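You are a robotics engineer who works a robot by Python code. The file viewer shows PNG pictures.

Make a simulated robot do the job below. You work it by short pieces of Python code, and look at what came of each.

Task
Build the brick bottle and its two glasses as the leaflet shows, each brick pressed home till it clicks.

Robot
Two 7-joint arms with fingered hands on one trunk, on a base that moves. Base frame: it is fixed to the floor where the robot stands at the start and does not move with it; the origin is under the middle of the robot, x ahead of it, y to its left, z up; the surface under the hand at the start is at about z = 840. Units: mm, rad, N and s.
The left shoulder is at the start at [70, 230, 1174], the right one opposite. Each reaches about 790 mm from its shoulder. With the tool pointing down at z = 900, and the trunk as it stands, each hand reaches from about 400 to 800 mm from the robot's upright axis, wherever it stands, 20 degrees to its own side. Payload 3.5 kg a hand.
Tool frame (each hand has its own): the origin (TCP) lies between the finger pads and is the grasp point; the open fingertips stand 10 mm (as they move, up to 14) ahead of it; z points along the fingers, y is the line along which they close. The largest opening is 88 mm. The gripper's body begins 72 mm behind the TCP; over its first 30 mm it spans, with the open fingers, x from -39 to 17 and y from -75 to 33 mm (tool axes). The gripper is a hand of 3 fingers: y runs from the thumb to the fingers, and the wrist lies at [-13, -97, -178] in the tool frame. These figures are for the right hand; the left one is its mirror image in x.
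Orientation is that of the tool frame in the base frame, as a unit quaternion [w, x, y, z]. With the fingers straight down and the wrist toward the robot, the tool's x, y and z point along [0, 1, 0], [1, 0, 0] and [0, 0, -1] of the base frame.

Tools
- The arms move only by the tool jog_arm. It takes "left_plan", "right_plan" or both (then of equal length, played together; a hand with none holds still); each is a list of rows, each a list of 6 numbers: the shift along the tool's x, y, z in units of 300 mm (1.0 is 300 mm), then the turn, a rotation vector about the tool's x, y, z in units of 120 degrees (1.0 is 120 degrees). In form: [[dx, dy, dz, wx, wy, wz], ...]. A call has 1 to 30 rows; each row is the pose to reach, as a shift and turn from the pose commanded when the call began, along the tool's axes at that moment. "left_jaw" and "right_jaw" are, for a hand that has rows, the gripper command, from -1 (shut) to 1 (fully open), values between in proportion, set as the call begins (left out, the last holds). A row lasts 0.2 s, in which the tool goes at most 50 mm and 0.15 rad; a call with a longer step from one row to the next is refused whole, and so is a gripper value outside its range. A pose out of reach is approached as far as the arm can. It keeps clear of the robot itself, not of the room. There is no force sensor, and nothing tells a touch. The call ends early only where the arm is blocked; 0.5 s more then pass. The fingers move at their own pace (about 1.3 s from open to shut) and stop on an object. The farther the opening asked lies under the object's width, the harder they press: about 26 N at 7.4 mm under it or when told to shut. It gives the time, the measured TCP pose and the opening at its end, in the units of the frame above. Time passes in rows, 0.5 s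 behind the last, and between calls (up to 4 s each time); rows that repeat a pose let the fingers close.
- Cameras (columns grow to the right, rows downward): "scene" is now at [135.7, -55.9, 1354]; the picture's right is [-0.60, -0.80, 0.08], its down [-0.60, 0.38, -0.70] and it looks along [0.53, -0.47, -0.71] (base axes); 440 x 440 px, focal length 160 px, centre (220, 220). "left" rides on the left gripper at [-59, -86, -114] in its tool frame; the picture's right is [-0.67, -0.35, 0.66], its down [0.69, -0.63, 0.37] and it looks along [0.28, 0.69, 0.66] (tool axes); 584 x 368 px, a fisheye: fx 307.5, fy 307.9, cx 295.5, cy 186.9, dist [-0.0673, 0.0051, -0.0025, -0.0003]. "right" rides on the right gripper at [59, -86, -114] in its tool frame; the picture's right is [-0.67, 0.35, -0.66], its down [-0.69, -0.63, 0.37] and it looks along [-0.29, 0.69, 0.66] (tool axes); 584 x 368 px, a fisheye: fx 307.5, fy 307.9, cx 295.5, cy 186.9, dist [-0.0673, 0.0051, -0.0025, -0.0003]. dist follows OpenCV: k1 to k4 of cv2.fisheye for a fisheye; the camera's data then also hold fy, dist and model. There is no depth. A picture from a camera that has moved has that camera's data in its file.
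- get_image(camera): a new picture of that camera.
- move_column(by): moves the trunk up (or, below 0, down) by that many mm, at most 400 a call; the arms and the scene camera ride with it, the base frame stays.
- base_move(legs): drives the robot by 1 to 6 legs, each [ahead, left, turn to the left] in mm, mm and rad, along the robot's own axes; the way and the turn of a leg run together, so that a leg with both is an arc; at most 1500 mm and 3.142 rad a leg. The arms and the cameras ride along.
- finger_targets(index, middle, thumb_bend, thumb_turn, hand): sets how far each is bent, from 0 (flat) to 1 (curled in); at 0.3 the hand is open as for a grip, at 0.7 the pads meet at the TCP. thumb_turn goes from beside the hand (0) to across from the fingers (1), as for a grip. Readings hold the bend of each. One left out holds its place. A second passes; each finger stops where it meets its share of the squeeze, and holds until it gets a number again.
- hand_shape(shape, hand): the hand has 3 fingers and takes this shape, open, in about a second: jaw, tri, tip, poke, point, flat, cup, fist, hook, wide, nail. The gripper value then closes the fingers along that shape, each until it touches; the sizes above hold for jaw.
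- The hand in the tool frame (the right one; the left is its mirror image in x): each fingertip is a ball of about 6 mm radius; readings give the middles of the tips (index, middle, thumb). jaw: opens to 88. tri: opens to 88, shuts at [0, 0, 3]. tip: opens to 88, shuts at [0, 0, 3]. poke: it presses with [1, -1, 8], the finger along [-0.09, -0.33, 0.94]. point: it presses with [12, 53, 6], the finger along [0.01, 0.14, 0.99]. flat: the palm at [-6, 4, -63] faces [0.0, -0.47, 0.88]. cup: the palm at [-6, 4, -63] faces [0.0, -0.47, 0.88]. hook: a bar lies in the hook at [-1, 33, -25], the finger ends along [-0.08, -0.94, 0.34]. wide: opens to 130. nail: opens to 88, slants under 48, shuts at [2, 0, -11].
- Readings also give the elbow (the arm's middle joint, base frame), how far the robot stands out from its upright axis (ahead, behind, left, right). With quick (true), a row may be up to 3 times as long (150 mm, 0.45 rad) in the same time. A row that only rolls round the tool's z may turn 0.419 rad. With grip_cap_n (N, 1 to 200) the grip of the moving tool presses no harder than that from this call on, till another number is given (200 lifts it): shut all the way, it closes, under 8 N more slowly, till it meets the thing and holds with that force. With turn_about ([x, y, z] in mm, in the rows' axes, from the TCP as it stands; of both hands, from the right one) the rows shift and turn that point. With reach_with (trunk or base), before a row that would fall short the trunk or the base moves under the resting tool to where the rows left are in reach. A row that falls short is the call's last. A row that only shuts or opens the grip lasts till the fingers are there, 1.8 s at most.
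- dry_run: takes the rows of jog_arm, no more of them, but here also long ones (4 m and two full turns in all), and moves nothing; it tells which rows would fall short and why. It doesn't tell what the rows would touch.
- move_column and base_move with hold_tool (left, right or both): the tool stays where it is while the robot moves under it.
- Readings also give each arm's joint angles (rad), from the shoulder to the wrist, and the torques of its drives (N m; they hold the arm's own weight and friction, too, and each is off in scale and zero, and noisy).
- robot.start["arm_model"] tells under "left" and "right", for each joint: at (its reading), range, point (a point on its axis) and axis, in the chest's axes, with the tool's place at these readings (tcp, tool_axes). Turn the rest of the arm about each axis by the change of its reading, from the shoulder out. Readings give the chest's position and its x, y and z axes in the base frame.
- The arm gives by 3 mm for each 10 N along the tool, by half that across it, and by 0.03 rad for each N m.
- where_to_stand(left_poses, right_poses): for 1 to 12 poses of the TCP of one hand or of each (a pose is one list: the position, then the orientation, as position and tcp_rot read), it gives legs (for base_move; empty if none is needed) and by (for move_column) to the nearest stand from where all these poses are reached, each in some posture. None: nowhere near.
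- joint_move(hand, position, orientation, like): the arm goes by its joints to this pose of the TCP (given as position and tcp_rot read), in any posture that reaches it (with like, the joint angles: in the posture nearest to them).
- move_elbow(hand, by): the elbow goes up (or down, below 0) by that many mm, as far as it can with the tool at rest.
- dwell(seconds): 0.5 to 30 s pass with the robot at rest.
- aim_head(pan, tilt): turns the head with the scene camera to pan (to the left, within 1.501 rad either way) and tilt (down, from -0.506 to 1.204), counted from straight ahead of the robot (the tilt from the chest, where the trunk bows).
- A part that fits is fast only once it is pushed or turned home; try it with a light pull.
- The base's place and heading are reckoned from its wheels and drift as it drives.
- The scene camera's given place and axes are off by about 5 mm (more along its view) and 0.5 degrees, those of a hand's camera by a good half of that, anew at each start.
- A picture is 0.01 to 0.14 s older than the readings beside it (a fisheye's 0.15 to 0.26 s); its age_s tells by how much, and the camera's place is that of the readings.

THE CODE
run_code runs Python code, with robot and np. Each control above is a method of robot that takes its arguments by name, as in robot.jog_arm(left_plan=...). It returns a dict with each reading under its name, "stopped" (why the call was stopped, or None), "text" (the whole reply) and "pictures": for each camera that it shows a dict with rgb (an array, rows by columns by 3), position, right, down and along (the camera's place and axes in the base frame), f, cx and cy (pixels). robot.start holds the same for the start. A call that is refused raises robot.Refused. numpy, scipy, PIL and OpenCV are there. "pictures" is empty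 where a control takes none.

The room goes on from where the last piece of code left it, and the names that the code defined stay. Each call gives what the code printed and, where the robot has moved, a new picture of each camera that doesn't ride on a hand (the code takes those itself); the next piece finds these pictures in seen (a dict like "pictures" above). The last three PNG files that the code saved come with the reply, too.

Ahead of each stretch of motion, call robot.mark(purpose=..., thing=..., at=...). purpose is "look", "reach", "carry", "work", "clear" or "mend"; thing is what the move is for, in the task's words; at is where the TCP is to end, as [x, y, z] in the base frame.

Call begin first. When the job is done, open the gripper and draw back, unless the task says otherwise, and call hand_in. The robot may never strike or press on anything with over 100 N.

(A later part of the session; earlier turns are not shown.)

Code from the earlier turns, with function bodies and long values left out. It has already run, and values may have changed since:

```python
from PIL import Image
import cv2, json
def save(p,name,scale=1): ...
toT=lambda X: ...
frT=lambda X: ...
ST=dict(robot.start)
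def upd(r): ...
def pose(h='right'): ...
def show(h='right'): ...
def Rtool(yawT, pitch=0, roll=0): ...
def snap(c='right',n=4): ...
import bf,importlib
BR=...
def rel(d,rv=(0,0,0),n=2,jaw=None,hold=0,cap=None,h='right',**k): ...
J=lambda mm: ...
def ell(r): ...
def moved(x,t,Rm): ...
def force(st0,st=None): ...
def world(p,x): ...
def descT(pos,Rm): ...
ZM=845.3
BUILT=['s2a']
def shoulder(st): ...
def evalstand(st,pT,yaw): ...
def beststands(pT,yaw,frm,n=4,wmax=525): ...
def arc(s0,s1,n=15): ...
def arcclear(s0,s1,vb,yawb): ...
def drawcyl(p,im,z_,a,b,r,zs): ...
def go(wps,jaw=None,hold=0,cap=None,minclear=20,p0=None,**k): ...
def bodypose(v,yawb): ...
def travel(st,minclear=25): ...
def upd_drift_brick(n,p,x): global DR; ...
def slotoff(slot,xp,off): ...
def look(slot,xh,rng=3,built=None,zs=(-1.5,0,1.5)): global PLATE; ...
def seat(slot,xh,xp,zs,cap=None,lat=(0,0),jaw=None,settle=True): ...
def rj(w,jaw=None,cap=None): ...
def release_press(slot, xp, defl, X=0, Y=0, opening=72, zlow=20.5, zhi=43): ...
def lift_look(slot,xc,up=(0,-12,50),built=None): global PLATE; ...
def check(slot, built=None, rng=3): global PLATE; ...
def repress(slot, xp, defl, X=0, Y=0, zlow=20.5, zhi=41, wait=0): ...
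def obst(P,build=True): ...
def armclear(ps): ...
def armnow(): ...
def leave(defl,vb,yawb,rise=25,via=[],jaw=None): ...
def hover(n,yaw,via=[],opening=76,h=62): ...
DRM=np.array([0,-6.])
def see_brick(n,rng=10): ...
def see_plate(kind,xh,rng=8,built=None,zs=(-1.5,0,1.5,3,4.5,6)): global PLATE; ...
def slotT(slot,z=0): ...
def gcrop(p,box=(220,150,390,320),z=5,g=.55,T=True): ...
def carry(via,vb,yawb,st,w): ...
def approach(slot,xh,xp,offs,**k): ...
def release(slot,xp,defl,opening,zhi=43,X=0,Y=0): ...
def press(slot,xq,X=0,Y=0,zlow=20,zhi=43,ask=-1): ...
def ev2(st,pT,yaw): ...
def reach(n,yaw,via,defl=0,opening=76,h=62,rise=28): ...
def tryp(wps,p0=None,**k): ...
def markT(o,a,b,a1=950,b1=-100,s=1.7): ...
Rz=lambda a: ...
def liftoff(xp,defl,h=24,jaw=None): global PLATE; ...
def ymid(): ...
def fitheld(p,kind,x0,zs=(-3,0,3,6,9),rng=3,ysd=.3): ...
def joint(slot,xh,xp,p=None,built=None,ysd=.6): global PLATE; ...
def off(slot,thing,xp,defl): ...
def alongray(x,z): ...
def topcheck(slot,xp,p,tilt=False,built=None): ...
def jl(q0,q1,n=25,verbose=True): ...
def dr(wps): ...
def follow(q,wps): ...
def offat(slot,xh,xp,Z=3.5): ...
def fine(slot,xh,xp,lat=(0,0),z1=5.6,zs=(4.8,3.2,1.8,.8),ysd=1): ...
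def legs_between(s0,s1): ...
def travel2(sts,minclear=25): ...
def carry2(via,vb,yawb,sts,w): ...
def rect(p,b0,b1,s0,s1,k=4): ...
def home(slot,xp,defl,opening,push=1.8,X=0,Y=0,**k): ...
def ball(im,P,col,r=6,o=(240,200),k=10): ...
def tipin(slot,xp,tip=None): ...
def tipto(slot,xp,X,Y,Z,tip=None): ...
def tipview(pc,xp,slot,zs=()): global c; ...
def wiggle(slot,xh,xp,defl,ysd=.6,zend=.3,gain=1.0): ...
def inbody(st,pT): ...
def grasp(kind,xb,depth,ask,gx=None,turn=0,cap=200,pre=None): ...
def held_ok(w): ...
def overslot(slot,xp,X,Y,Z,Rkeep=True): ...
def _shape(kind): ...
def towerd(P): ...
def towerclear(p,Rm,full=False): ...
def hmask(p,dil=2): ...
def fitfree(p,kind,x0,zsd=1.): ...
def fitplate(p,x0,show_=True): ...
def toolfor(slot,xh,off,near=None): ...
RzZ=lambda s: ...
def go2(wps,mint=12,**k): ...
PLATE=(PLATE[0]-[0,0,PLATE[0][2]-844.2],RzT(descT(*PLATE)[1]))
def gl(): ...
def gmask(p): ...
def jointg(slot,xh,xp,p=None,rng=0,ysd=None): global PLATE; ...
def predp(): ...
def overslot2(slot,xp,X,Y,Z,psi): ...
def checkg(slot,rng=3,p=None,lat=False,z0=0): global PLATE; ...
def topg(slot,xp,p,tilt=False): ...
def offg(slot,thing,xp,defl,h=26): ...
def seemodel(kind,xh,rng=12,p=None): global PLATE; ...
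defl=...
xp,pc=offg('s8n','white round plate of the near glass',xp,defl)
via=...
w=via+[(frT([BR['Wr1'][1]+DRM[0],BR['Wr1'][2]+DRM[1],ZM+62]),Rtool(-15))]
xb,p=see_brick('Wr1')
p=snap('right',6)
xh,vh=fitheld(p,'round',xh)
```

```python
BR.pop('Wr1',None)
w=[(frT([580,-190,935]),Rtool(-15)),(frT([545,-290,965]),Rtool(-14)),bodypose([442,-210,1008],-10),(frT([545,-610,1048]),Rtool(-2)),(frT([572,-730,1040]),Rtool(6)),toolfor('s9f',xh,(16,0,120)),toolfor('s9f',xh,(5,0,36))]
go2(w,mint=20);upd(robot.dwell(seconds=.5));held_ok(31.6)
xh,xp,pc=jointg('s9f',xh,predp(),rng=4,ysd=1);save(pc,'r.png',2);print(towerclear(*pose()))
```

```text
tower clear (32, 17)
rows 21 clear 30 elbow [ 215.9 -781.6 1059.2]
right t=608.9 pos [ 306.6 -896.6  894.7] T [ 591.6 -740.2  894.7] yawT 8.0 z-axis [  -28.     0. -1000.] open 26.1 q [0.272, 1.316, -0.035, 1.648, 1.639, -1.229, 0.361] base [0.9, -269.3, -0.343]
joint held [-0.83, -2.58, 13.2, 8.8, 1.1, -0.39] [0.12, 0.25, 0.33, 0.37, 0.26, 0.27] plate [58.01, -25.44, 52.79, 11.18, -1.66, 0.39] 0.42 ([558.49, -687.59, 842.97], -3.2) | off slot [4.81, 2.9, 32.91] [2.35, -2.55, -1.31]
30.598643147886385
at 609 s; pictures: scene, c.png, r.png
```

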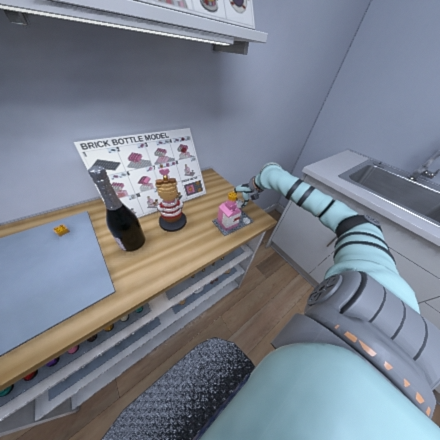

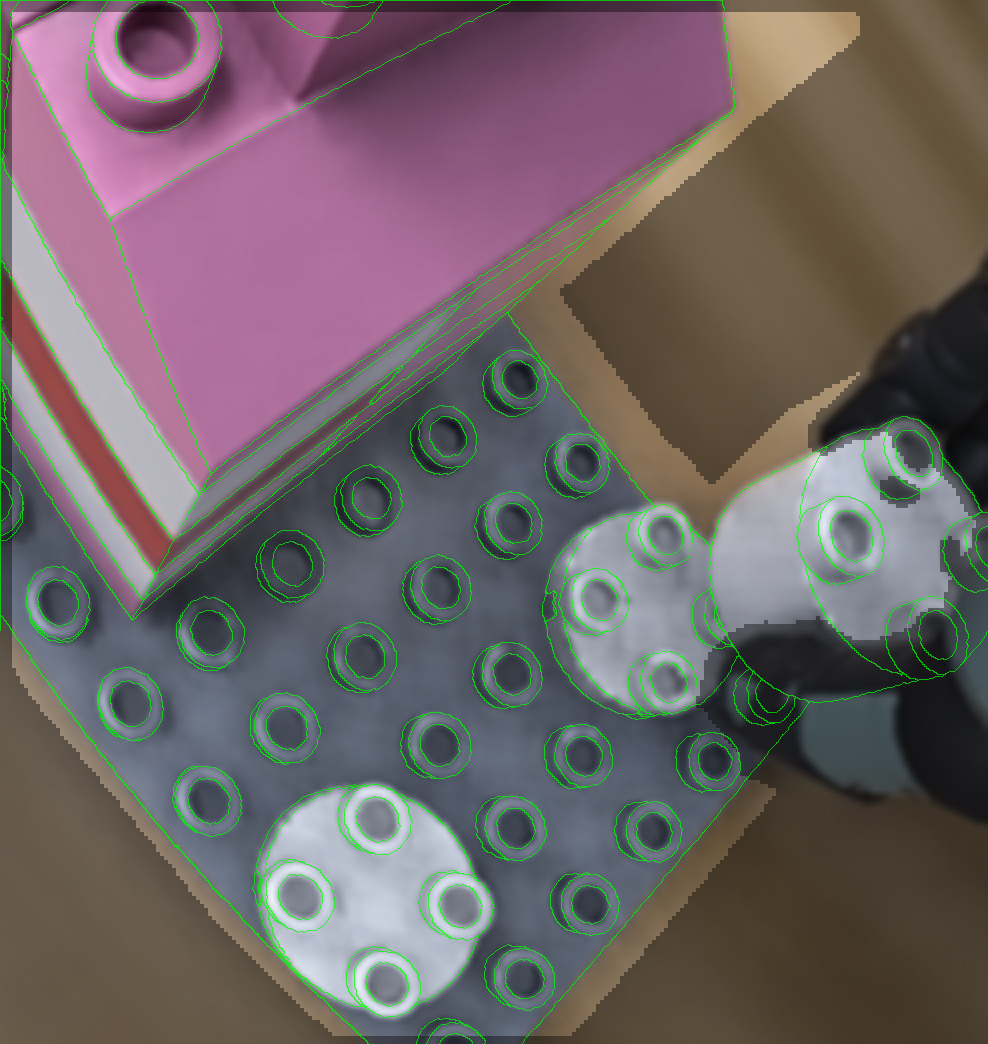

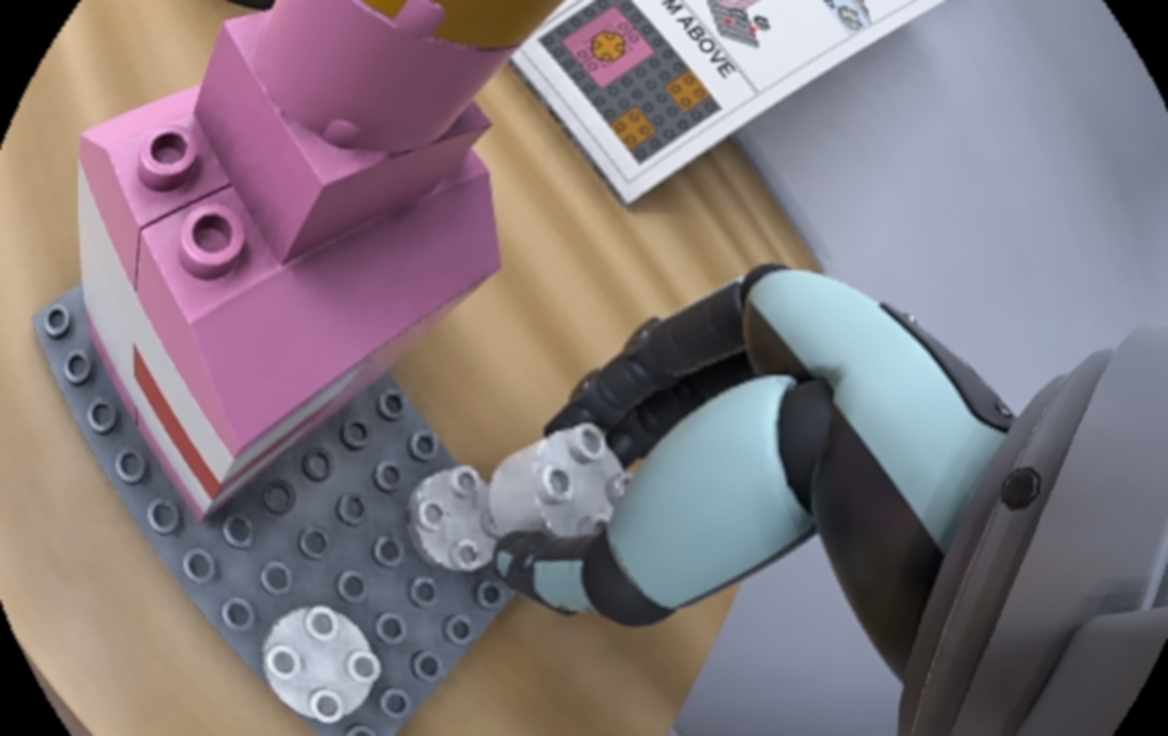

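```python
print('arm clear',armnow())
xc=approach('s9f',xh,xp,[(0,0,20),(0,0,9)]);xh,xp,pc=jointg('s9f',xh,xc,rng=2,ysd=1);print(ST['right_fingertips'],towerclear(*pose()));offat('s9f',xh,xp,9)
```

```text
arm clear 263
right t=610.8 pos [ 306.  -891.8  872.4] T [ 589.4 -735.9  872.4] yawT 5.7 z-axis [   19.     2. -1000.] open 26.1 q [0.204, 1.264, -0.019, 1.681, 1.525, -1.133, 0.391] base [0.9, -269.3, -0.343]
joint held [-0.85, -2.82, 12.15, 7.17, 0.51, -1.75] [0.19, 0.3, 0.39, 0.46, 0.4, 0.42] plate [51.25, -27.63, 27.83, 8.79, 1.09, -0.41] 0.36 ([557.84, -687.04, 844.0], -3.2) | off slot [-0.14, 0.19, 9.38] [1.61, 0.78, -1.23]
[[5.5, 17.2, 2.8], [-9.7, 17.9, 3.0], [-0.1, -20.2, 1.3]] 30.261855615421766
at Z=9.0 [0.02, 0.52, 9.0]
at 611 s; pictures: scene, c.png
```

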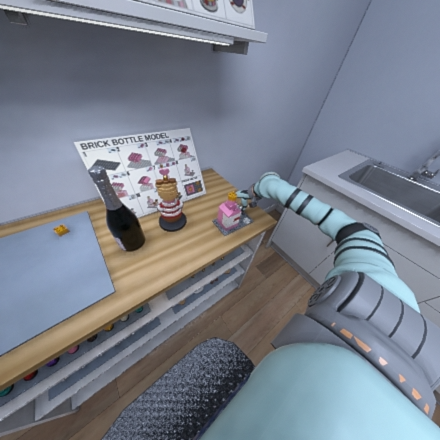

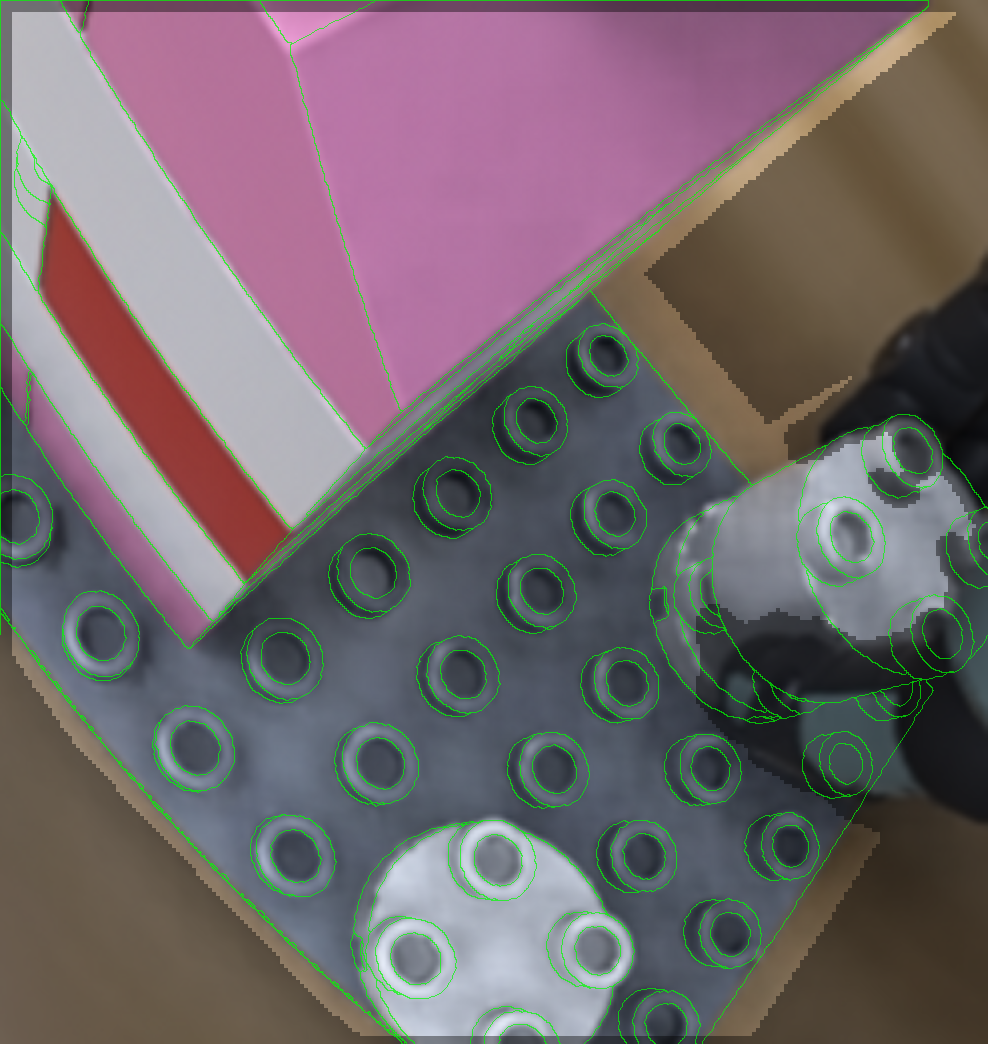

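```python
Image.fromarray(pc['rgb'][190:310,220:340]).resize((1080,1080),Image.BICUBIC).save('z.png')
```

```text
at 611 s; pictures: z.png
```

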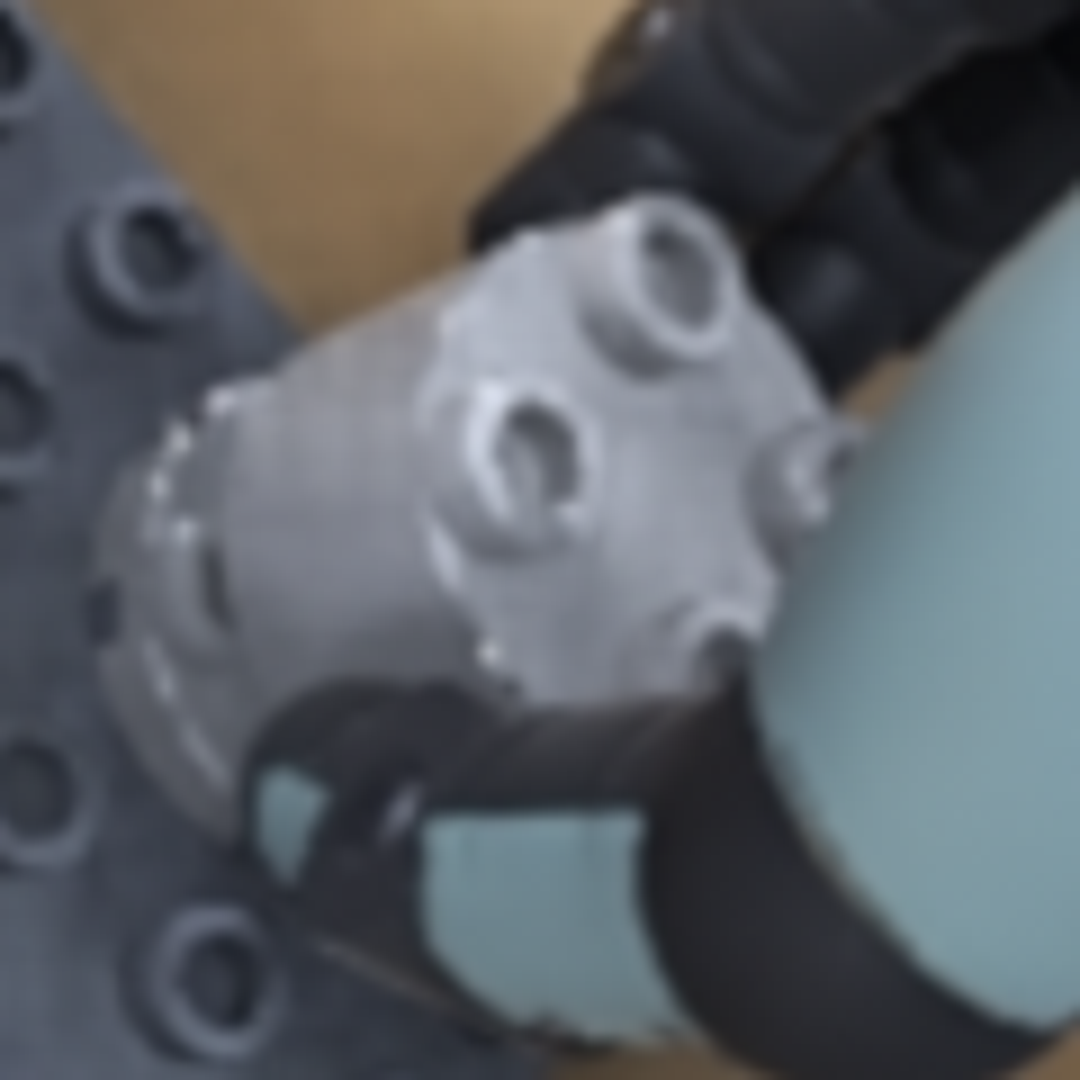

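```python
KEEP=None
_gm0=gmask
def gmask(p):
    m=_gm0(p)
    if KEEP is not None:
        k=np.zeros(m.shape,np.uint8);cv2.fillPoly(k,[np.round(KEEP).astype(np.int32)],1);m=m&~(k>0)
    return m
KR=np.array([(440,290),(560,215),(650,180),(735,200),(780,300),(845,410),(825,480),(775,560),(740,635),(690,668),(540,678),(470,645),(300,655),(230,700),(230,400)])/9+[219.5,189.5]
KEEP=KR
for x0 in (xh,[.5,-2.8,12.5,11,0,0]):
    xh2,xp2,_=jointg('s9f',np.array(x0,float),xp,p=pc,ysd=1);offat('s9f',xh2,xp2,9)
```

```text
joint held [-1.07, -2.22, 13.92, 9.47, 0.9, 0.02] [0.12, 0.24, 0.23, 0.17, 0.18, 0.21] plate [51.27, -27.62, 27.82, 8.78, 1.09, -0.39] 0.36 ([557.84, -687.03, 844.02], -3.2) | off slot [-0.02, 0.85, 7.62] [-0.69, 0.12, 0.43]
at Z=9.0 [-0.58, -0.31, 9.0]
joint held [-1.01, -2.34, 13.8, 9.47, 1.01, -0.01] [0.13, 0.24, 0.24, 0.17, 0.18, 0.21] plate [51.27, -27.62, 27.82, 8.78, 1.09, -0.39] 0.36 ([557.84, -687.03, 844.01], -3.2) | off slot [-0.06, 0.72, 7.74] [-0.68, 0.02, 0.39]
at Z=9.0 [-0.57, -0.34, 9.0]
at 611 s; pictures: c.png
```

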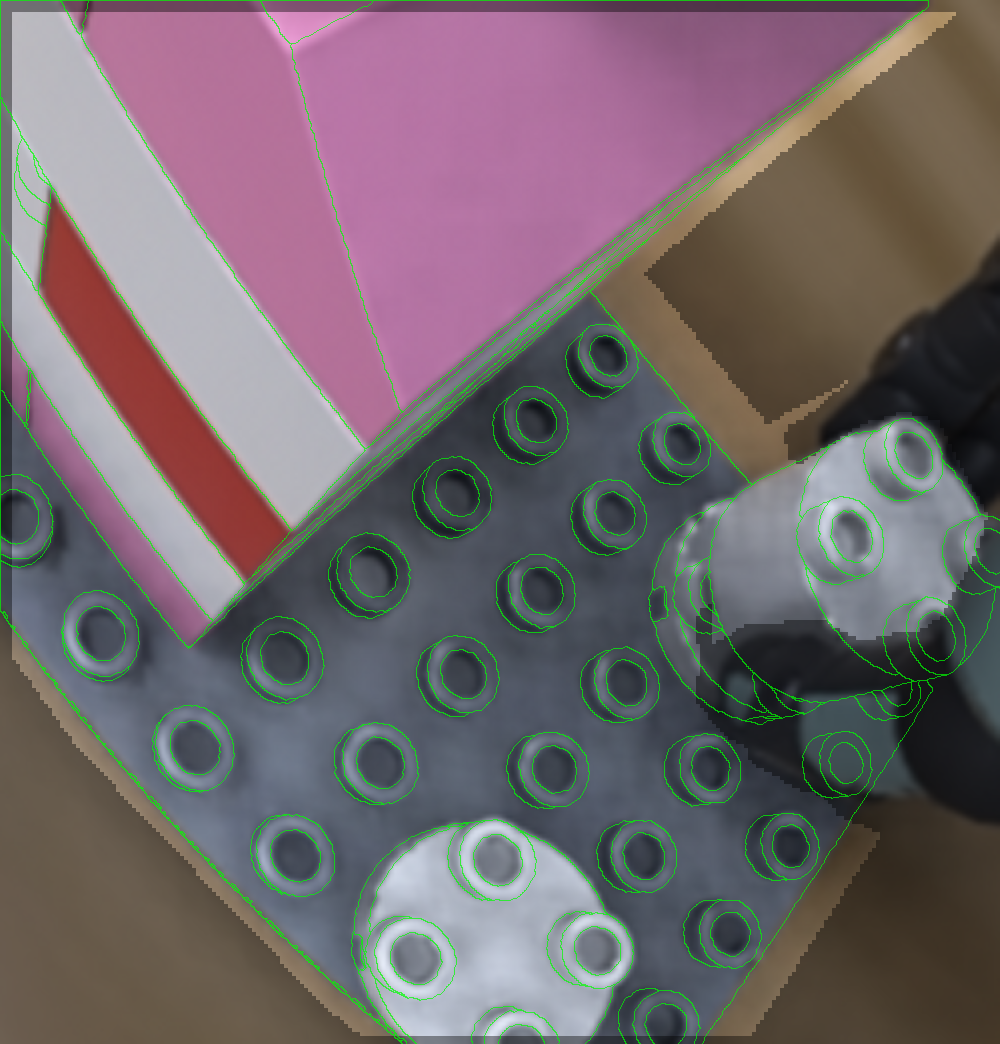

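```python
def fineg(slot,xh,xp,zs1=(5.6,),zs=(4.8,3.2,1.8,.8),ysd=1):
    xc=seat(slot,xh,xp,list(zs1));xh,xp,pc=jointg(slot,xh,xc,ysd=ysd)
    o,_,da=offat(slot,xh,xp,5.6)
    if np.abs(o[:2]).max()>1.8 or abs(da)>4: raise RuntimeError('off')
    xc=seat(slot,xh,xp,list(zs));xh,xp,pc=jointg(slot,xh,xc+[0,0,2,0,0,0],ysd=ysd);defl=xp[2]-xc[2];print('deflection',defl);offat(slot,xh,xp)
    return xh,xp,defl,pc
xh,xp=xh2,xp2
robot.mark(purpose='work',thing='white round brick of the far glass',at=list(toolfor('s9f',xh,(0,0,0),near=pose()[1])[0]))
xh,xp,defl,pc=fineg('s9f',xh,xp,zs1=(6.4,5.6))
```

```text
right t=612.2 pos [ 305.3 -892.5  869.8] T [ 589.  -736.8  869.8] yawT 6.1 z-axis [   22.    -3. -1000.] open 26.0 q [0.197, 1.26, -0.016, 1.682, 1.52, -1.122, 0.379] base [0.9, -269.3, -0.343]
F [-0.1  0.  -0.5] [[5.5, 17.2, 2.8], [-9.7, 17.9, 3.0], [-0.9, -20.5, 2.4]]
joint held [-1.19, -2.81, 13.67, 7.62, 1.16, -0.27] [0.13, 0.26, 0.26, 0.17, 0.2, 0.21] plate [51.37, -27.19, 25.88, 9.27, 1.42, -0.08] 0.38 ([558.06, -688.0, 843.77], -3.1) | off slot [0.02, 0.23, 6.33] [1.65, 0.28, -0.15]
at Z=5.6 [0.32, 0.85, 5.6]
right t=613.6 pos [ 306.  -892.4  866.5] T [ 589.6 -736.4  866.5] yawT 4.6 z-axis [   18.     3. -1000.] open 25.6 q [0.202, 1.255, -0.028, 1.681, 1.501, -1.124, 0.414] base [0.9, -269.3, -0.343]
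F [-0.8  0.4 -2. ] [[5.5, 17.2, 2.8], [-9.7, 17.9, 3.0], [-0.2, -21.5, 2.2]]
joint held [-1.1, -2.98, 13.02, 8.22, 0.52, -0.83] [0.1, 0.19, 0.19, 0.17, 0.17, 0.22] plate [50.46, -28.22, 22.88, 7.74, 1.06, -0.44] 0.35 ([559.05, -687.38, 843.67], -3.2) | off slot [-0.21, -0.21, 3.53] [-0.48, 0.59, -0.32]
deflection 2.2750370827360378
at Z=3.5 [-0.2, -0.18, 3.5]
at 614 s; pictures: scene, c.png
```

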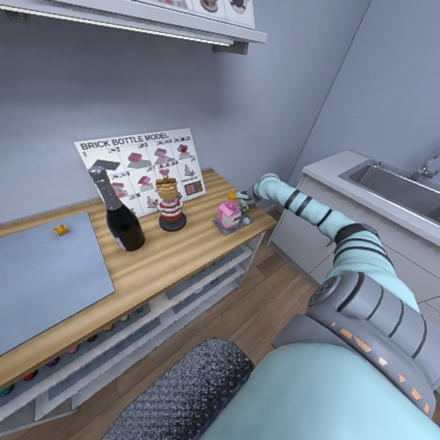

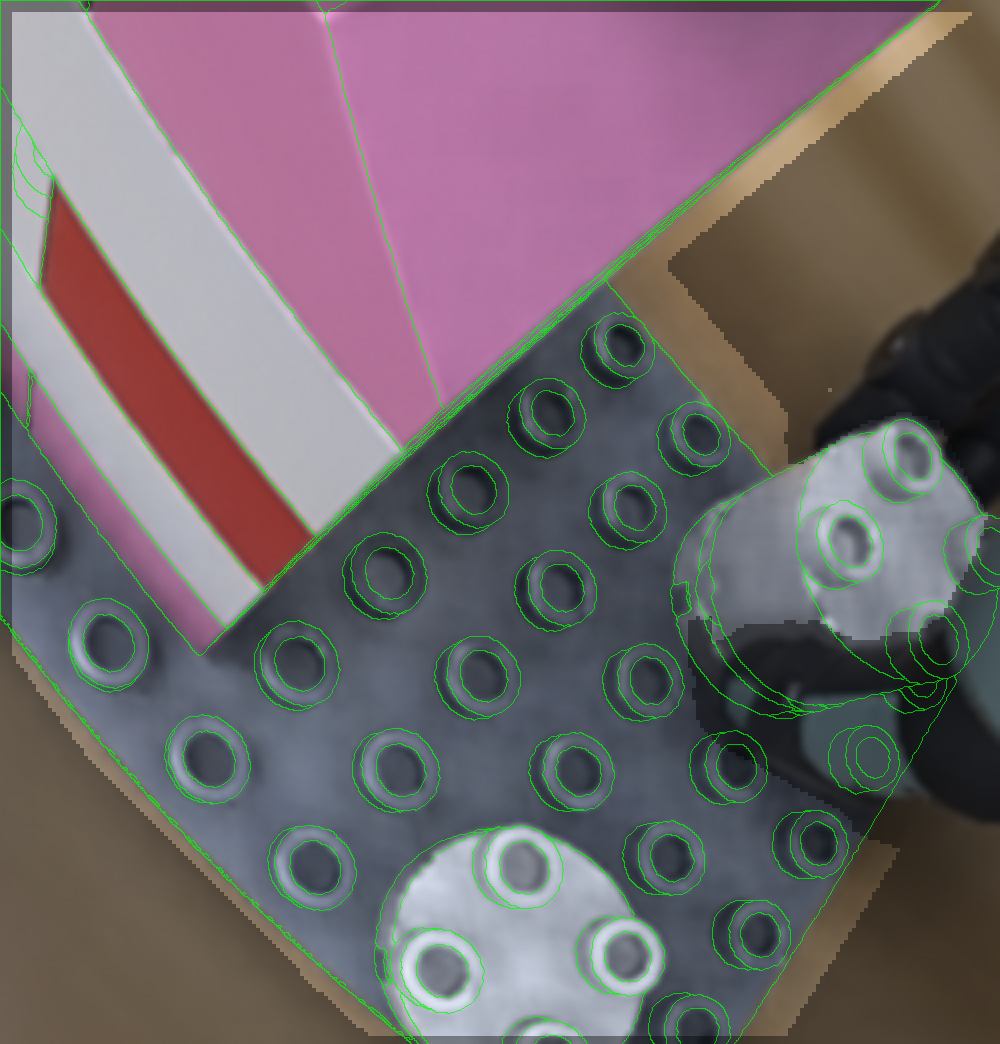

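```python
def homeg(slot,xp,defl,opening=42,push=1.8,zlow=21,zhi=43):
    global KEEP
    if push: rel([0,0,push],n=1)
    xq=release(slot,xp,defl+push,opening,zhi=zhi);KEEP=None
    rel([0,0,0],n=1,jaw=-1,cap=200);print('shut to',ST['right_opening'],ST['right_fingertips'])
    if ST['right_opening']>6: upd(robot.dwell(seconds=.5));print('shut to',ST['right_opening'],ST['right_fingertips'])
    w=[overslot(slot,xq,0,0,z) for z in [zhi-5,zhi-11,(zhi-11+zlow)/2-1,zlow]]
    st0=dict(ST);rj(w);upd(robot.dwell(seconds=.5));show();print('F',force(st0));xc=moved(xq,*w[-1])
    xp,pc=checkg(slot);defl=xp[2]-xc[2];topg(slot,xp,pc);print('deflection',defl,ST['right_fingertips'],towerclear(*pose()))
    return xp,defl,pc
xp,defl,pc=homeg('s9f',xp,defl)
```

```text
shut to 0.0 [[5.3, 1.5, 2.7], [-9.6, 1.6, 3.4], [-1.2, -4.8, 2.1]]
right t=619.3 pos [ 304.3 -891.1  881.4] T [ 587.6 -735.8  881.4] yawT 4.6 z-axis [    5.    -4. -1000.] open 0.0 q [0.215, 1.276, -0.016, 1.686, 1.527, -1.168, 0.433] base [0.9, -269.3, -0.343]
F [ -2.6  -2.4 -16. ]
plate pred [50.38, -25.26, 37.96, 7.76, 0.44, 0.16] fit [51.69, -26.56, 38.09, 7.96, 0.36, 0.14] 0.4 world ([557.64, -686.18, 843.52], -3.4)
s9f height 1.04 tilt about X 6.15 about Y -3.76 [0.24, 0.76, 0.4]
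s9f top height [-0.51] [0.32]
deflection 10.668802372655414 [[5.3, -3.5, 0.9], [-9.9, -2.1, 0.8], [-2.2, 0.7, -0.5]] 28.75743419840593
at 619 s; pictures: scene, c.png, r.png
```

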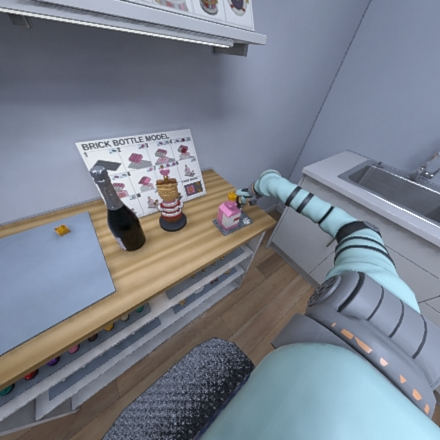

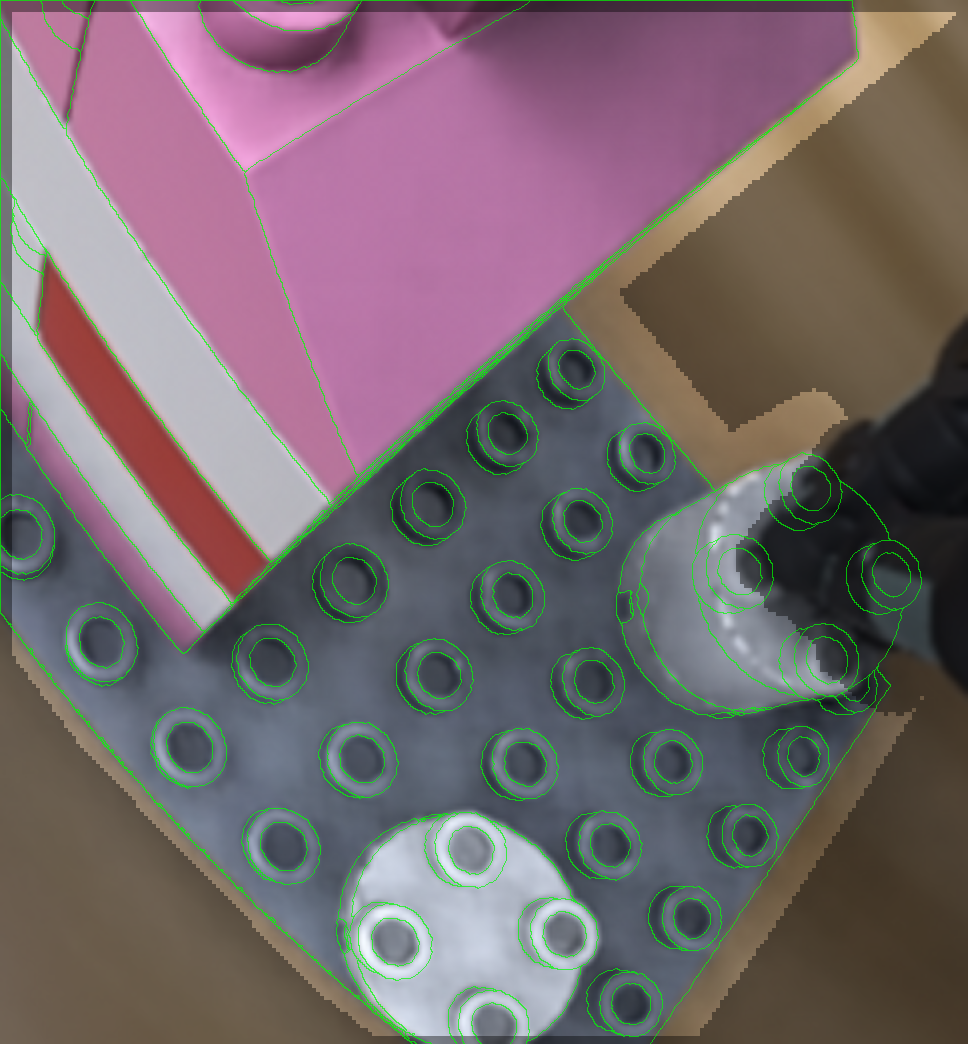

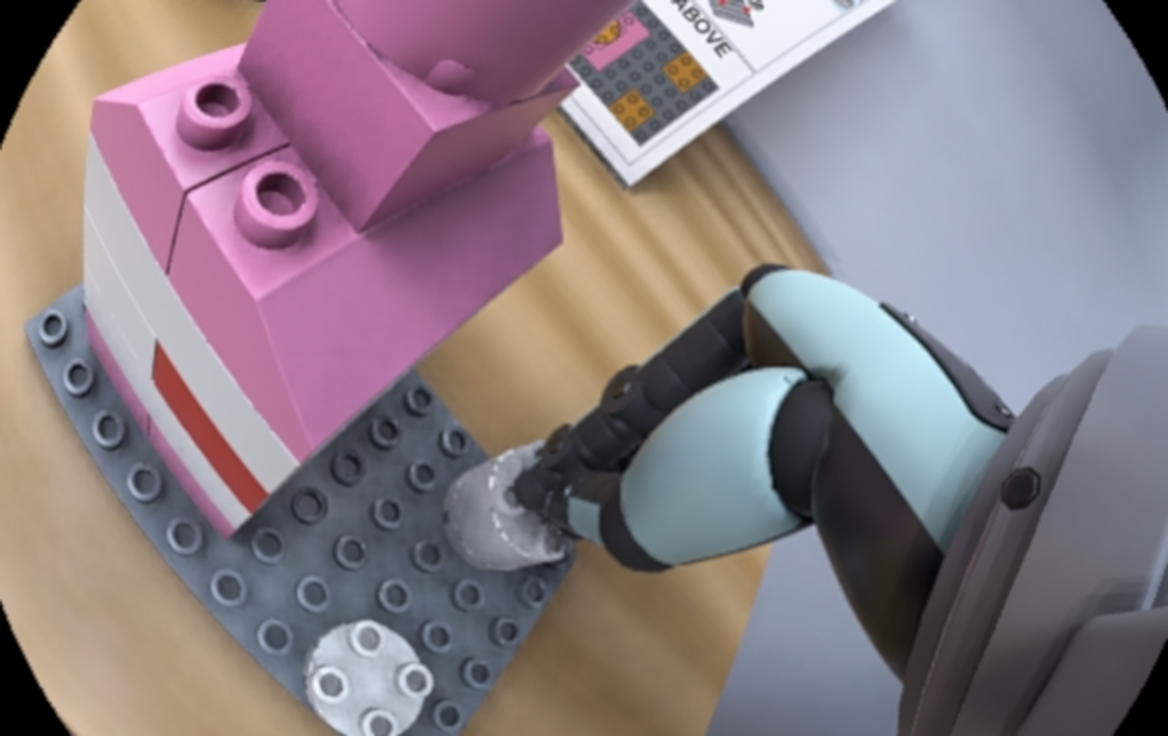

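```python
xp,pc=offg('s9f','white round brick of the far glass',xp,defl)
for n,ys in(('Wr2',(13,17,22)),('O1',(43,-47))):
    for st in[(140,65,0),(140,100,0),(132,150,10),(132,185,22),(120,250,22)]:
        print(n,st,np.round(inbody(st,BR[n][1:3]+[850])),[ev2(st,[BR[n][1]+3,BR[n][2]-8,860],y)[:2] for y in ys])
```

```text
plate pred [54.47, -26.14, 64.97, 8.04, -0.0, -0.07] fit [52.03, -26.98, 64.75, 8.03, -0.12, -0.1] 0.6 world ([557.0, -688.67, 843.74], -3.3)
s9f height 0.21 tilt about X 0.48 about Y -0.43 [0.12, 0.17, 0.11]
s9f top height [-0.15] [0.05]
plate moved [-1.45, -2.13, 0.22] [[5.3, -3.5, 0.9], [-9.0, 1.3, 2.3], [-1.9, 1.8, 0.1]] [0.72, 0.72, 0.73, 1.0]
Wr2 (140, 65, 0) [599.  48. 850.] [(np.float64(0.8), 145), (np.float64(0.82), 142), (np.float64(0.83), 139)]
Wr2 (140, 100, 0) [599.  13. 850.] [(np.float64(0.91), 148), (np.float64(0.92), 145), (np.float64(0.94), 143)]
Wr2 (132, 150, 10) [ 591. -141.  850.] [(np.float64(0.91), 133), (np.float64(0.91), 131), (np.float64(0.91), 130)]
Wr2 (132, 185, 22) [ 536. -294.  850.] [(np.float64(0.65), 124), (np.float64(0.66), 123), (np.float64(0.67), 122)]
Wr2 (120, 250, 22) [ 522. -358.  850.] [(np.float64(0.67), 172), (np.float64(0.68), 173), (np.float64(0.7), 173)]
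O1 (140, 65, 0) [543.  27. 850.] [(np.float64(0.98), 117), (np.float64(0.34), 194)]
O1 (140, 100, 0) [543.  -8. 850.] [(np.float64(0.92), 126), (np.float64(0.31), 193)]
O1 (132, 150, 10) [ 532. -153.  850.] [(np.float64(0.72), 125), (np.float64(0.33), 292)]
O1 (132, 185, 22) [ 476. -293.  850.] [(np.float64(0.51), 130), (-1, -1)]
O1 (120, 250, 22) [ 462. -358.  850.] [(np.float64(0.58), 180), (np.float64(0.14), 178)]
at 621 s; pictures: scene, c.png, r.png
```

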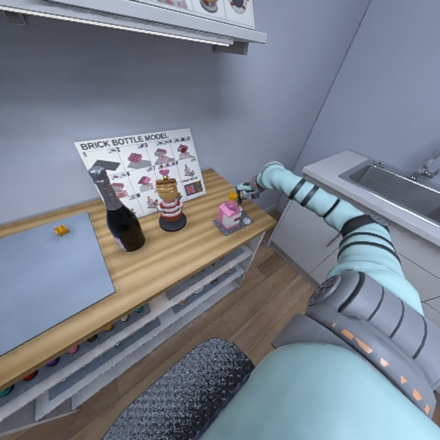

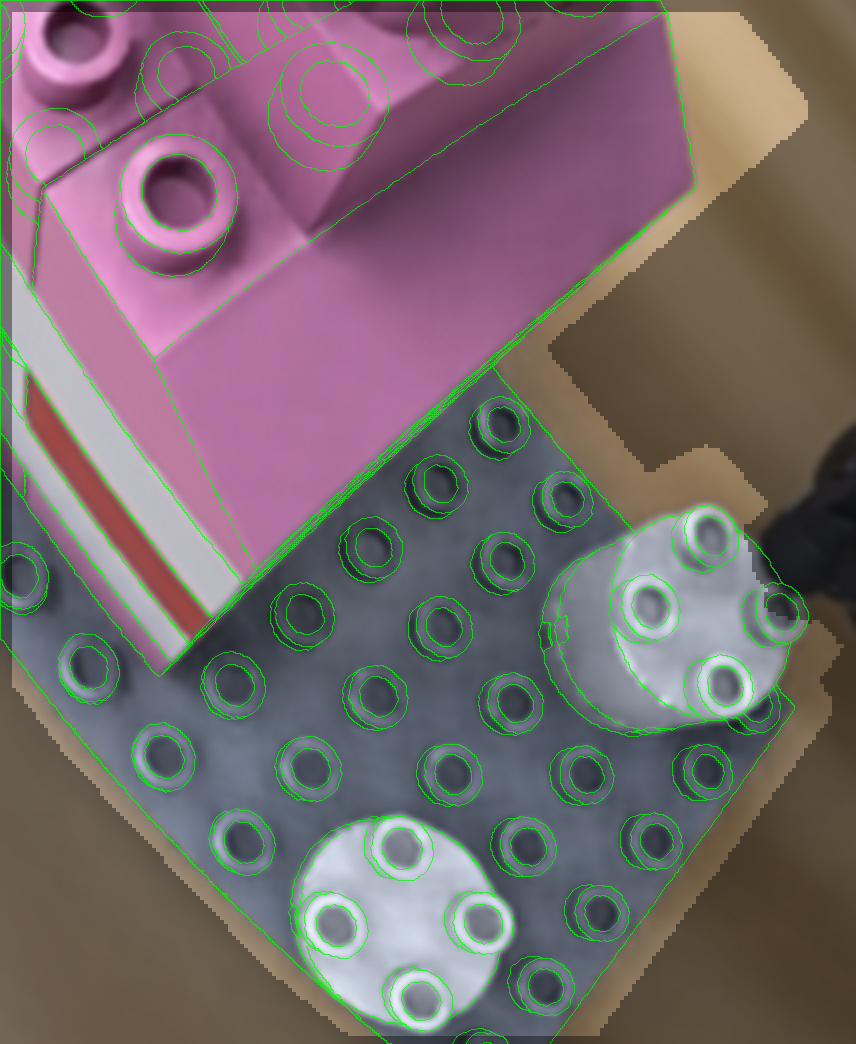

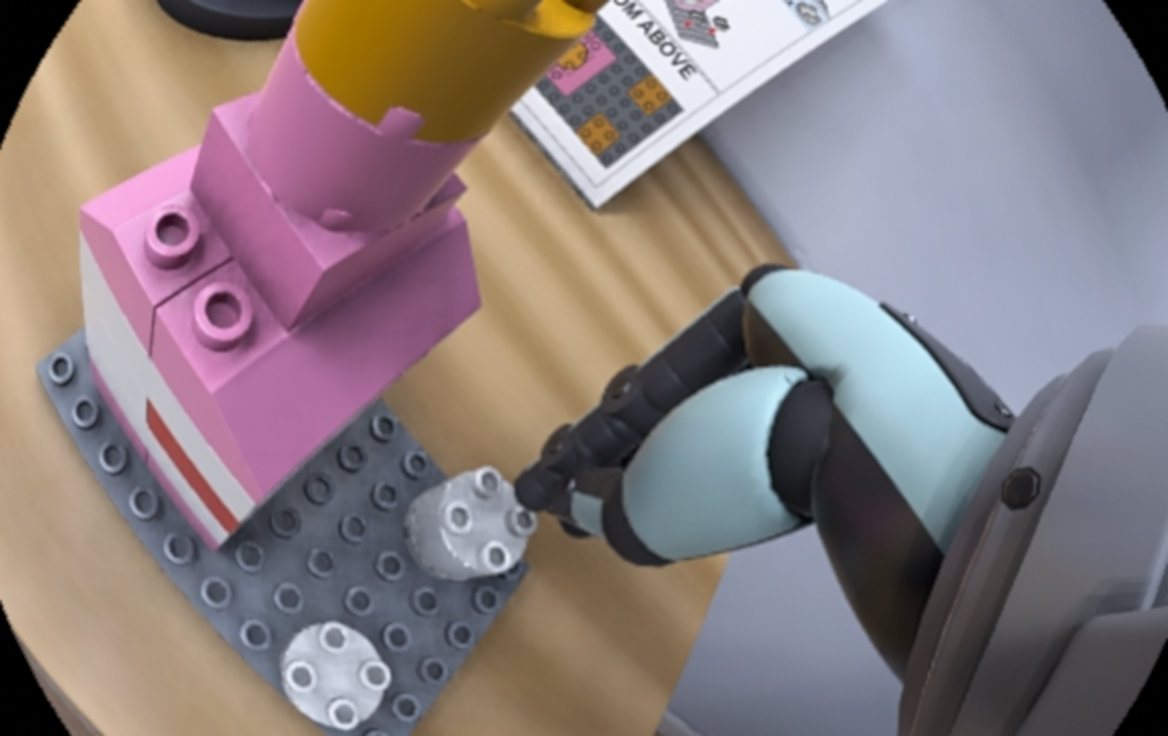

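```python
BUILT.append('s9f')
def o1clear(turn,pw=None,po=None,op=44):
    pw=BR['Wr2'][1:] if pw is None else pw;po=BR['O1'][1:] if po is None else po
    y=np.radians(pw[2]+turn);ey=np.array([np.cos(y),np.sin(y)]);ex=np.array([-np.sin(y),np.cos(y)])
    a=np.radians(po[2]);Rb=np.array([[np.cos(a),-np.sin(a)],[np.sin(a),np.cos(a)]]);d=[]
    for q,r in [((0,-op/2-6),6.5),((0,-op/2-10),8)]:
        v=Rb.T@(np.array(pw[:2])+ex*q[0]+ey*q[1]-po[:2]);d.append(np.linalg.norm(np.maximum(np.abs(v)-16,0))-r)
    return round(min(d),1)
for turn in(15,5,0,-10,-15,-20,-25,-30,-40):
    xh_=[.8,-1.6,13.5,turn,0,0]
    print(turn,o1clear(turn),[towerclear(*toolfor('s9n',xh_,(0,0,z)),True) for z in(0,25,45,80)],ev2((100,-258,0),[522,-735,865],-3+turn)[:2],ev2((140,100,0),[742,105,860],12.5+turn)[:2])
```

```text
15 0.9 [(20, 5), (24, 5), (25, 3), (32, 0)] (np.float64(0.68), 294) (np.float64(0.95), 141)
5 2.8 [(26, 5), (29, 5), (31, 3), (36, 0)] (np.float64(0.62), 284) (np.float64(0.92), 145)
0 4.1 [(29, 5), (32, 5), (34, 3), (39, 0)] (np.float64(0.59), 281) (np.float64(0.91), 148)
-10 7.4 [(34, 13), (37, 5), (41, 3), (44, 0)] (np.float64(0.54), 270) (np.float64(0.86), 155)
-15 9.2 [(32, 13), (40, 5), (42, 2), (44, 2)] (np.float64(0.52), 263) (np.float64(0.84), 160)
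-20 11.3 [(30, 13), (39, 7), (40, 2), (42, 2)] (np.float64(0.51), 172) (np.float64(0.81), 165)
-25 13.5 [(28, 13), (36, 7), (37, 7), (39, 2)] (np.float64(0.49), 248) (np.float64(0.79), 172)
-30 15.9 [(27, 13), (33, 8), (35, 7), (37, 2)] (np.float64(0.48), 241) (np.float64(0.76), 178)
-40 21.0 [(21, 17), (22, 17), (28, 17), (33, 2)] (np.float64(0.47), 228) (np.float64(0.69), 194)
at 621 s; pictures: none, as the robot has not moved
```

```python
for st in[(92,100,0),(92,130,0),(92,160,0),(100,170,10),(110,190,16),(115,200,20),(125,195,22),(100,220,20)]:
    try: cl=min(arcclear(np.array(a,float),np.array(b,float),[445,-420,1046],-10) for a,b in [((92,-253,0),(90,130,0)),((90,130,0),st)])
    except Exception as e: cl=e
    print(st,np.round(inbody(st,[742,105,850])),ev2(st,[742,105,860],-2.5),np.round(inbody(st,[686,84,850])),ev2(st,[686,84,860],43)[:2],cl)
```

```text
(92, 100, 0) [650.   5. 850.] (np.float64(0.73), 218, [1.6, 0.3, -1.6, 1.0, 1.3, -1.1, 1.6]) [594. -16. 850.] (np.float64(1.04), 167) 44.83020268988925
(92, 130, 0) [650. -25. 850.] (np.float64(0.83), 218, [1.6, 0.4, -1.5, 1.1, 1.3, -1.2, 1.6]) [594. -46. 850.] (np.float64(1.12), 174) 44.83020268988925
(92, 160, 0) [650. -55. 850.] (np.float64(0.92), 221, [1.6, 0.5, -1.6, 1.2, 1.3, -1.1, 1.6]) [594. -76. 850.] (np.float64(1.09), 182) 44.83020268988925
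(100, 170, 10) [ 621. -175.  850.] (np.float64(1.04), 177, [1.0, 0.6, -0.8, 1.5, 1.0, -1.7, 1.5]) [ 562. -186.  850.] (np.float64(0.85), 158) 44.83020268988925
(110, 190, 16) [ 584. -256.  850.] (np.float64(0.85), 159, [0.7, 0.4, -0.2, 1.7, 0.8, -1.9, 1.3]) [ 524. -261.  850.] (np.float64(0.69), 152) 42.927829451164314
(115, 200, 20) [ 557. -304.  850.] (np.float64(0.74), 152, [0.6, 0.4, 0.0, 1.8, 0.7, -2.0, 1.2]) [ 497. -304.  850.] (np.float64(0.61), 151) 42.49588993850695
(125, 195, 22) [ 538. -315.  850.] (np.float64(0.67), 138, [0.5, 0.4, -0.0, 1.8, 0.8, -2.0, 1.3]) [ 479. -313.  850.] (np.float64(0.54), 141) 40.20643296849225
(100, 220, 20) [ 564. -328.  850.] (np.float64(0.79), 174, [0.6, 0.5, 0.0, 1.7, 0.8, -1.9, 1.2]) [ 504. -328.  850.] (np.float64(0.67), 172) 44.83020268988925
at 621 s; pictures: none, as the robot has not moved
```

```python
robot.mark(purpose='reach',thing='white round brick of the near glass',at=list(frT([742,105,859])))
w=[(frT([586,-742,975]),Rtool(4)),(frT([574,-732,1038]),Rtool(0)),bodypose([445,-420,1046],-8)]
go2(w,jaw=J(76),mint=20);print(ST['right_fingertips'])
travel2([(90,165,0)]);DRM[:]=[3,-8]
hover('Wr2',-2.5,via=[(frT([570,-150,1030]),Rtool(-6)),(frT([690,50,965]),Rtool(-3))],opening=60)
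xb,p=see_brick('Wr2',rng=12)
```

```text
tower clear (34, 0)
rows 7 clear 172 elbow [ 183.  -792.1 1180.8]
right t=622.6 pos [ 279.3 -812.8 1044.9] T [ 537.6 -670.6 1044.9] yawT -7.9 z-axis [   -1.   -10. -1000.] open 75.6 q [0.003, 1.702, 0.387, 2.079, 1.782, -1.443, 1.154] base [0.9, -269.3, -0.343]
[[4.7, 44.4, 3.3], [-9.2, 44.1, 2.2], [0.6, -44.8, 3.0]]
legs [[-1.5, 418.15, -0.0]] now [ 94.7 155.   -0.6] clear 44
rows 13 clear 67 elbow [ 458.3 -125.5 1055.4]
right t=629.7 pos [ 732.3 -154.   907.9] T [741.3 102.6 907.9] yawT -2.7 z-axis [    1.     3. -1000.] open 60.8 q [1.33, 0.457, -0.922, 1.281, 1.121, -1.641, 1.517] base [141.5, 113.8, -0.356]
arm clear 211
Wr2 pred [2.04, 0.06, 62.31, -15.14, 0.08, -0.1] fit [-4.86, -1.07, 61.38, -15.01, 0.08, -0.1] [0.1, 0.14, 0.26, 0.12] 0.49
drift [  1.6 -14.8]
at 630 s; pictures: scene, r.png, c.png
```

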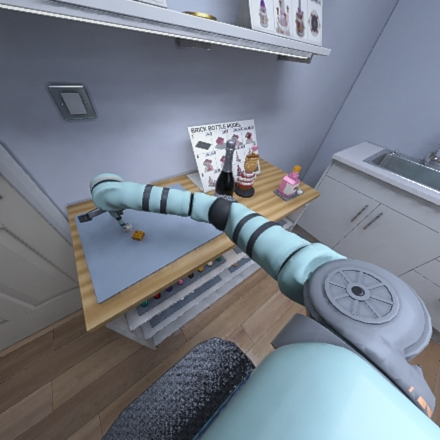

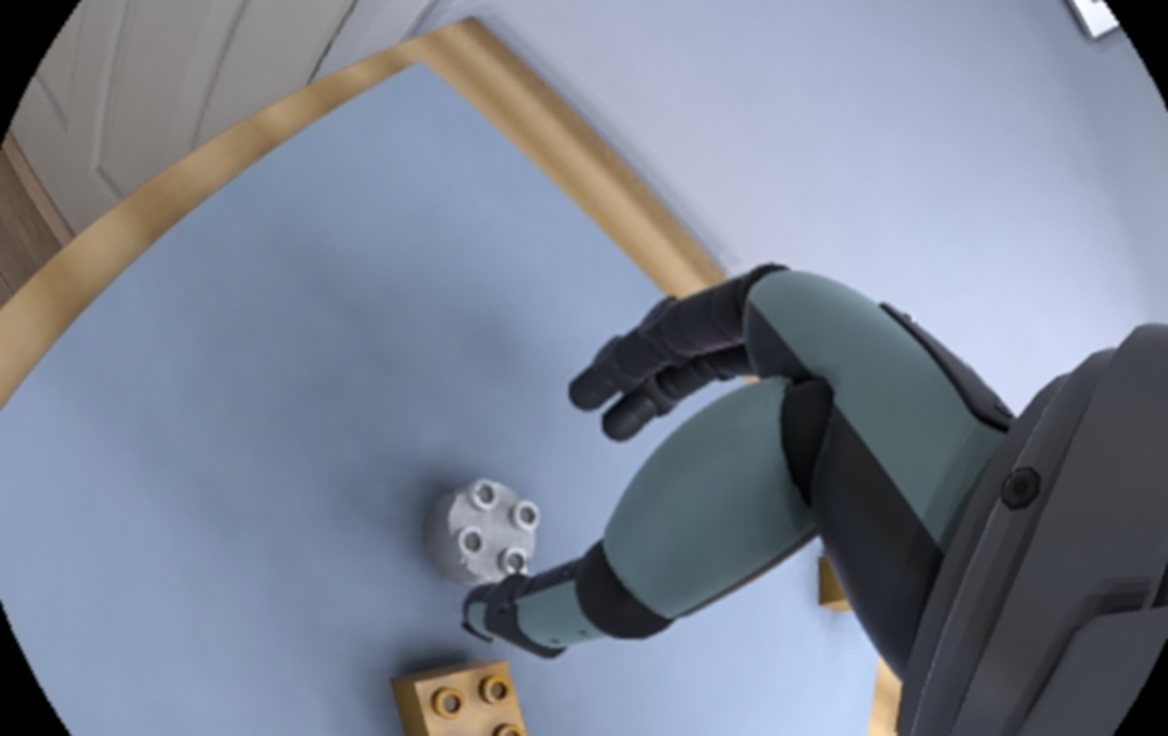

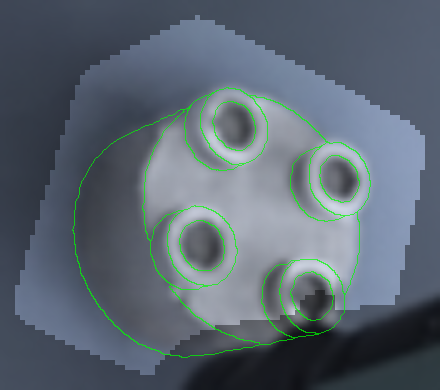

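```python
d0=DRM.copy();xo,_=see_brick('O1',rng=5);DRM[:]=d0
def t2(x): 
    P_,R_=world(p,x);return list(toT(P_)[:2])+[descT(P_,R_)[1]]
pw,po=t2(xb),t2(xo);print(pw,po);cl=o1clear(-15,pw,po,44);print('thumb gap',cl)
if cl>5:
    xh=grasp('round',xb,13.5,0,gx=.8,turn=-15,cap=8,pre=44)
    held_ok(31.6)
    robot.mark(purpose='carry',thing='white round brick of the near glass',at=list(PLATE[0]+PLATE[1]@np.array([48,-32,22.])))
    rel([0,0,-32],n=3);held_ok(31.6);show();print(ST['right_fingertips'])
    p=snap('right',6);xh,vh=fitheld(p,'round',xh);Image.fromarray(bf.overlay(vh,6)).save('c.png');save(p,'r.png',2)
```

```text
O1 pred [-29.04, -55.97, 62.18, -45.35, 0.08, -0.1] fit [-29.27, -55.78, 62.61, -44.46, 0.08, -0.1] [0.16, 0.07, 0.31, 0.17] 0.6
drift [  1.7 -15.1]
[np.float64(740.1758286570866), np.float64(98.48332303115887), 12.4] [np.float64(684.414860724139), np.float64(76.56282069373033), 41.9]
thumb gap 9.3
right t=632.9 pos [ 733.1 -159.2  860.2] T [743.8  98.  860.2] yawT -2.7 z-axis [    1.     3. -1000.] open 27.4 q [1.265, 0.435, -0.955, 1.23, 1.019, -1.52, 1.478] base [141.5, 113.8, -0.356]
z before 860.0 [[4.8, 18.9, 2.5], [-8.9, 20.8, 2.7], [-0.2, -21.0, 1.5]] [0.58, 0.58, 0.57, 1.0]
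right t=633.9 pos [ 732.9 -158.1  891.3] T [743.2  98.9 891.3] yawT -2.7 z-axis [    1.     3. -1000.] open 26.5 q [1.299, 0.452, -0.92, 1.271, 1.082, -1.604, 1.494] base [141.5, 113.8, -0.356]
[[4.8, 18.9, 2.5], [-9.1, 18.2, 3.0], [0.7, -20.2, 2.7]]
held [0.56, -2.55, 12.28, -13.14, -0.42, 1.71] [0.21, 0.26, 0.37, 1.12, 0.53, 0.6] 0.54 ymid -2.9
at 634 s; pictures: scene, c.png, r.png
```

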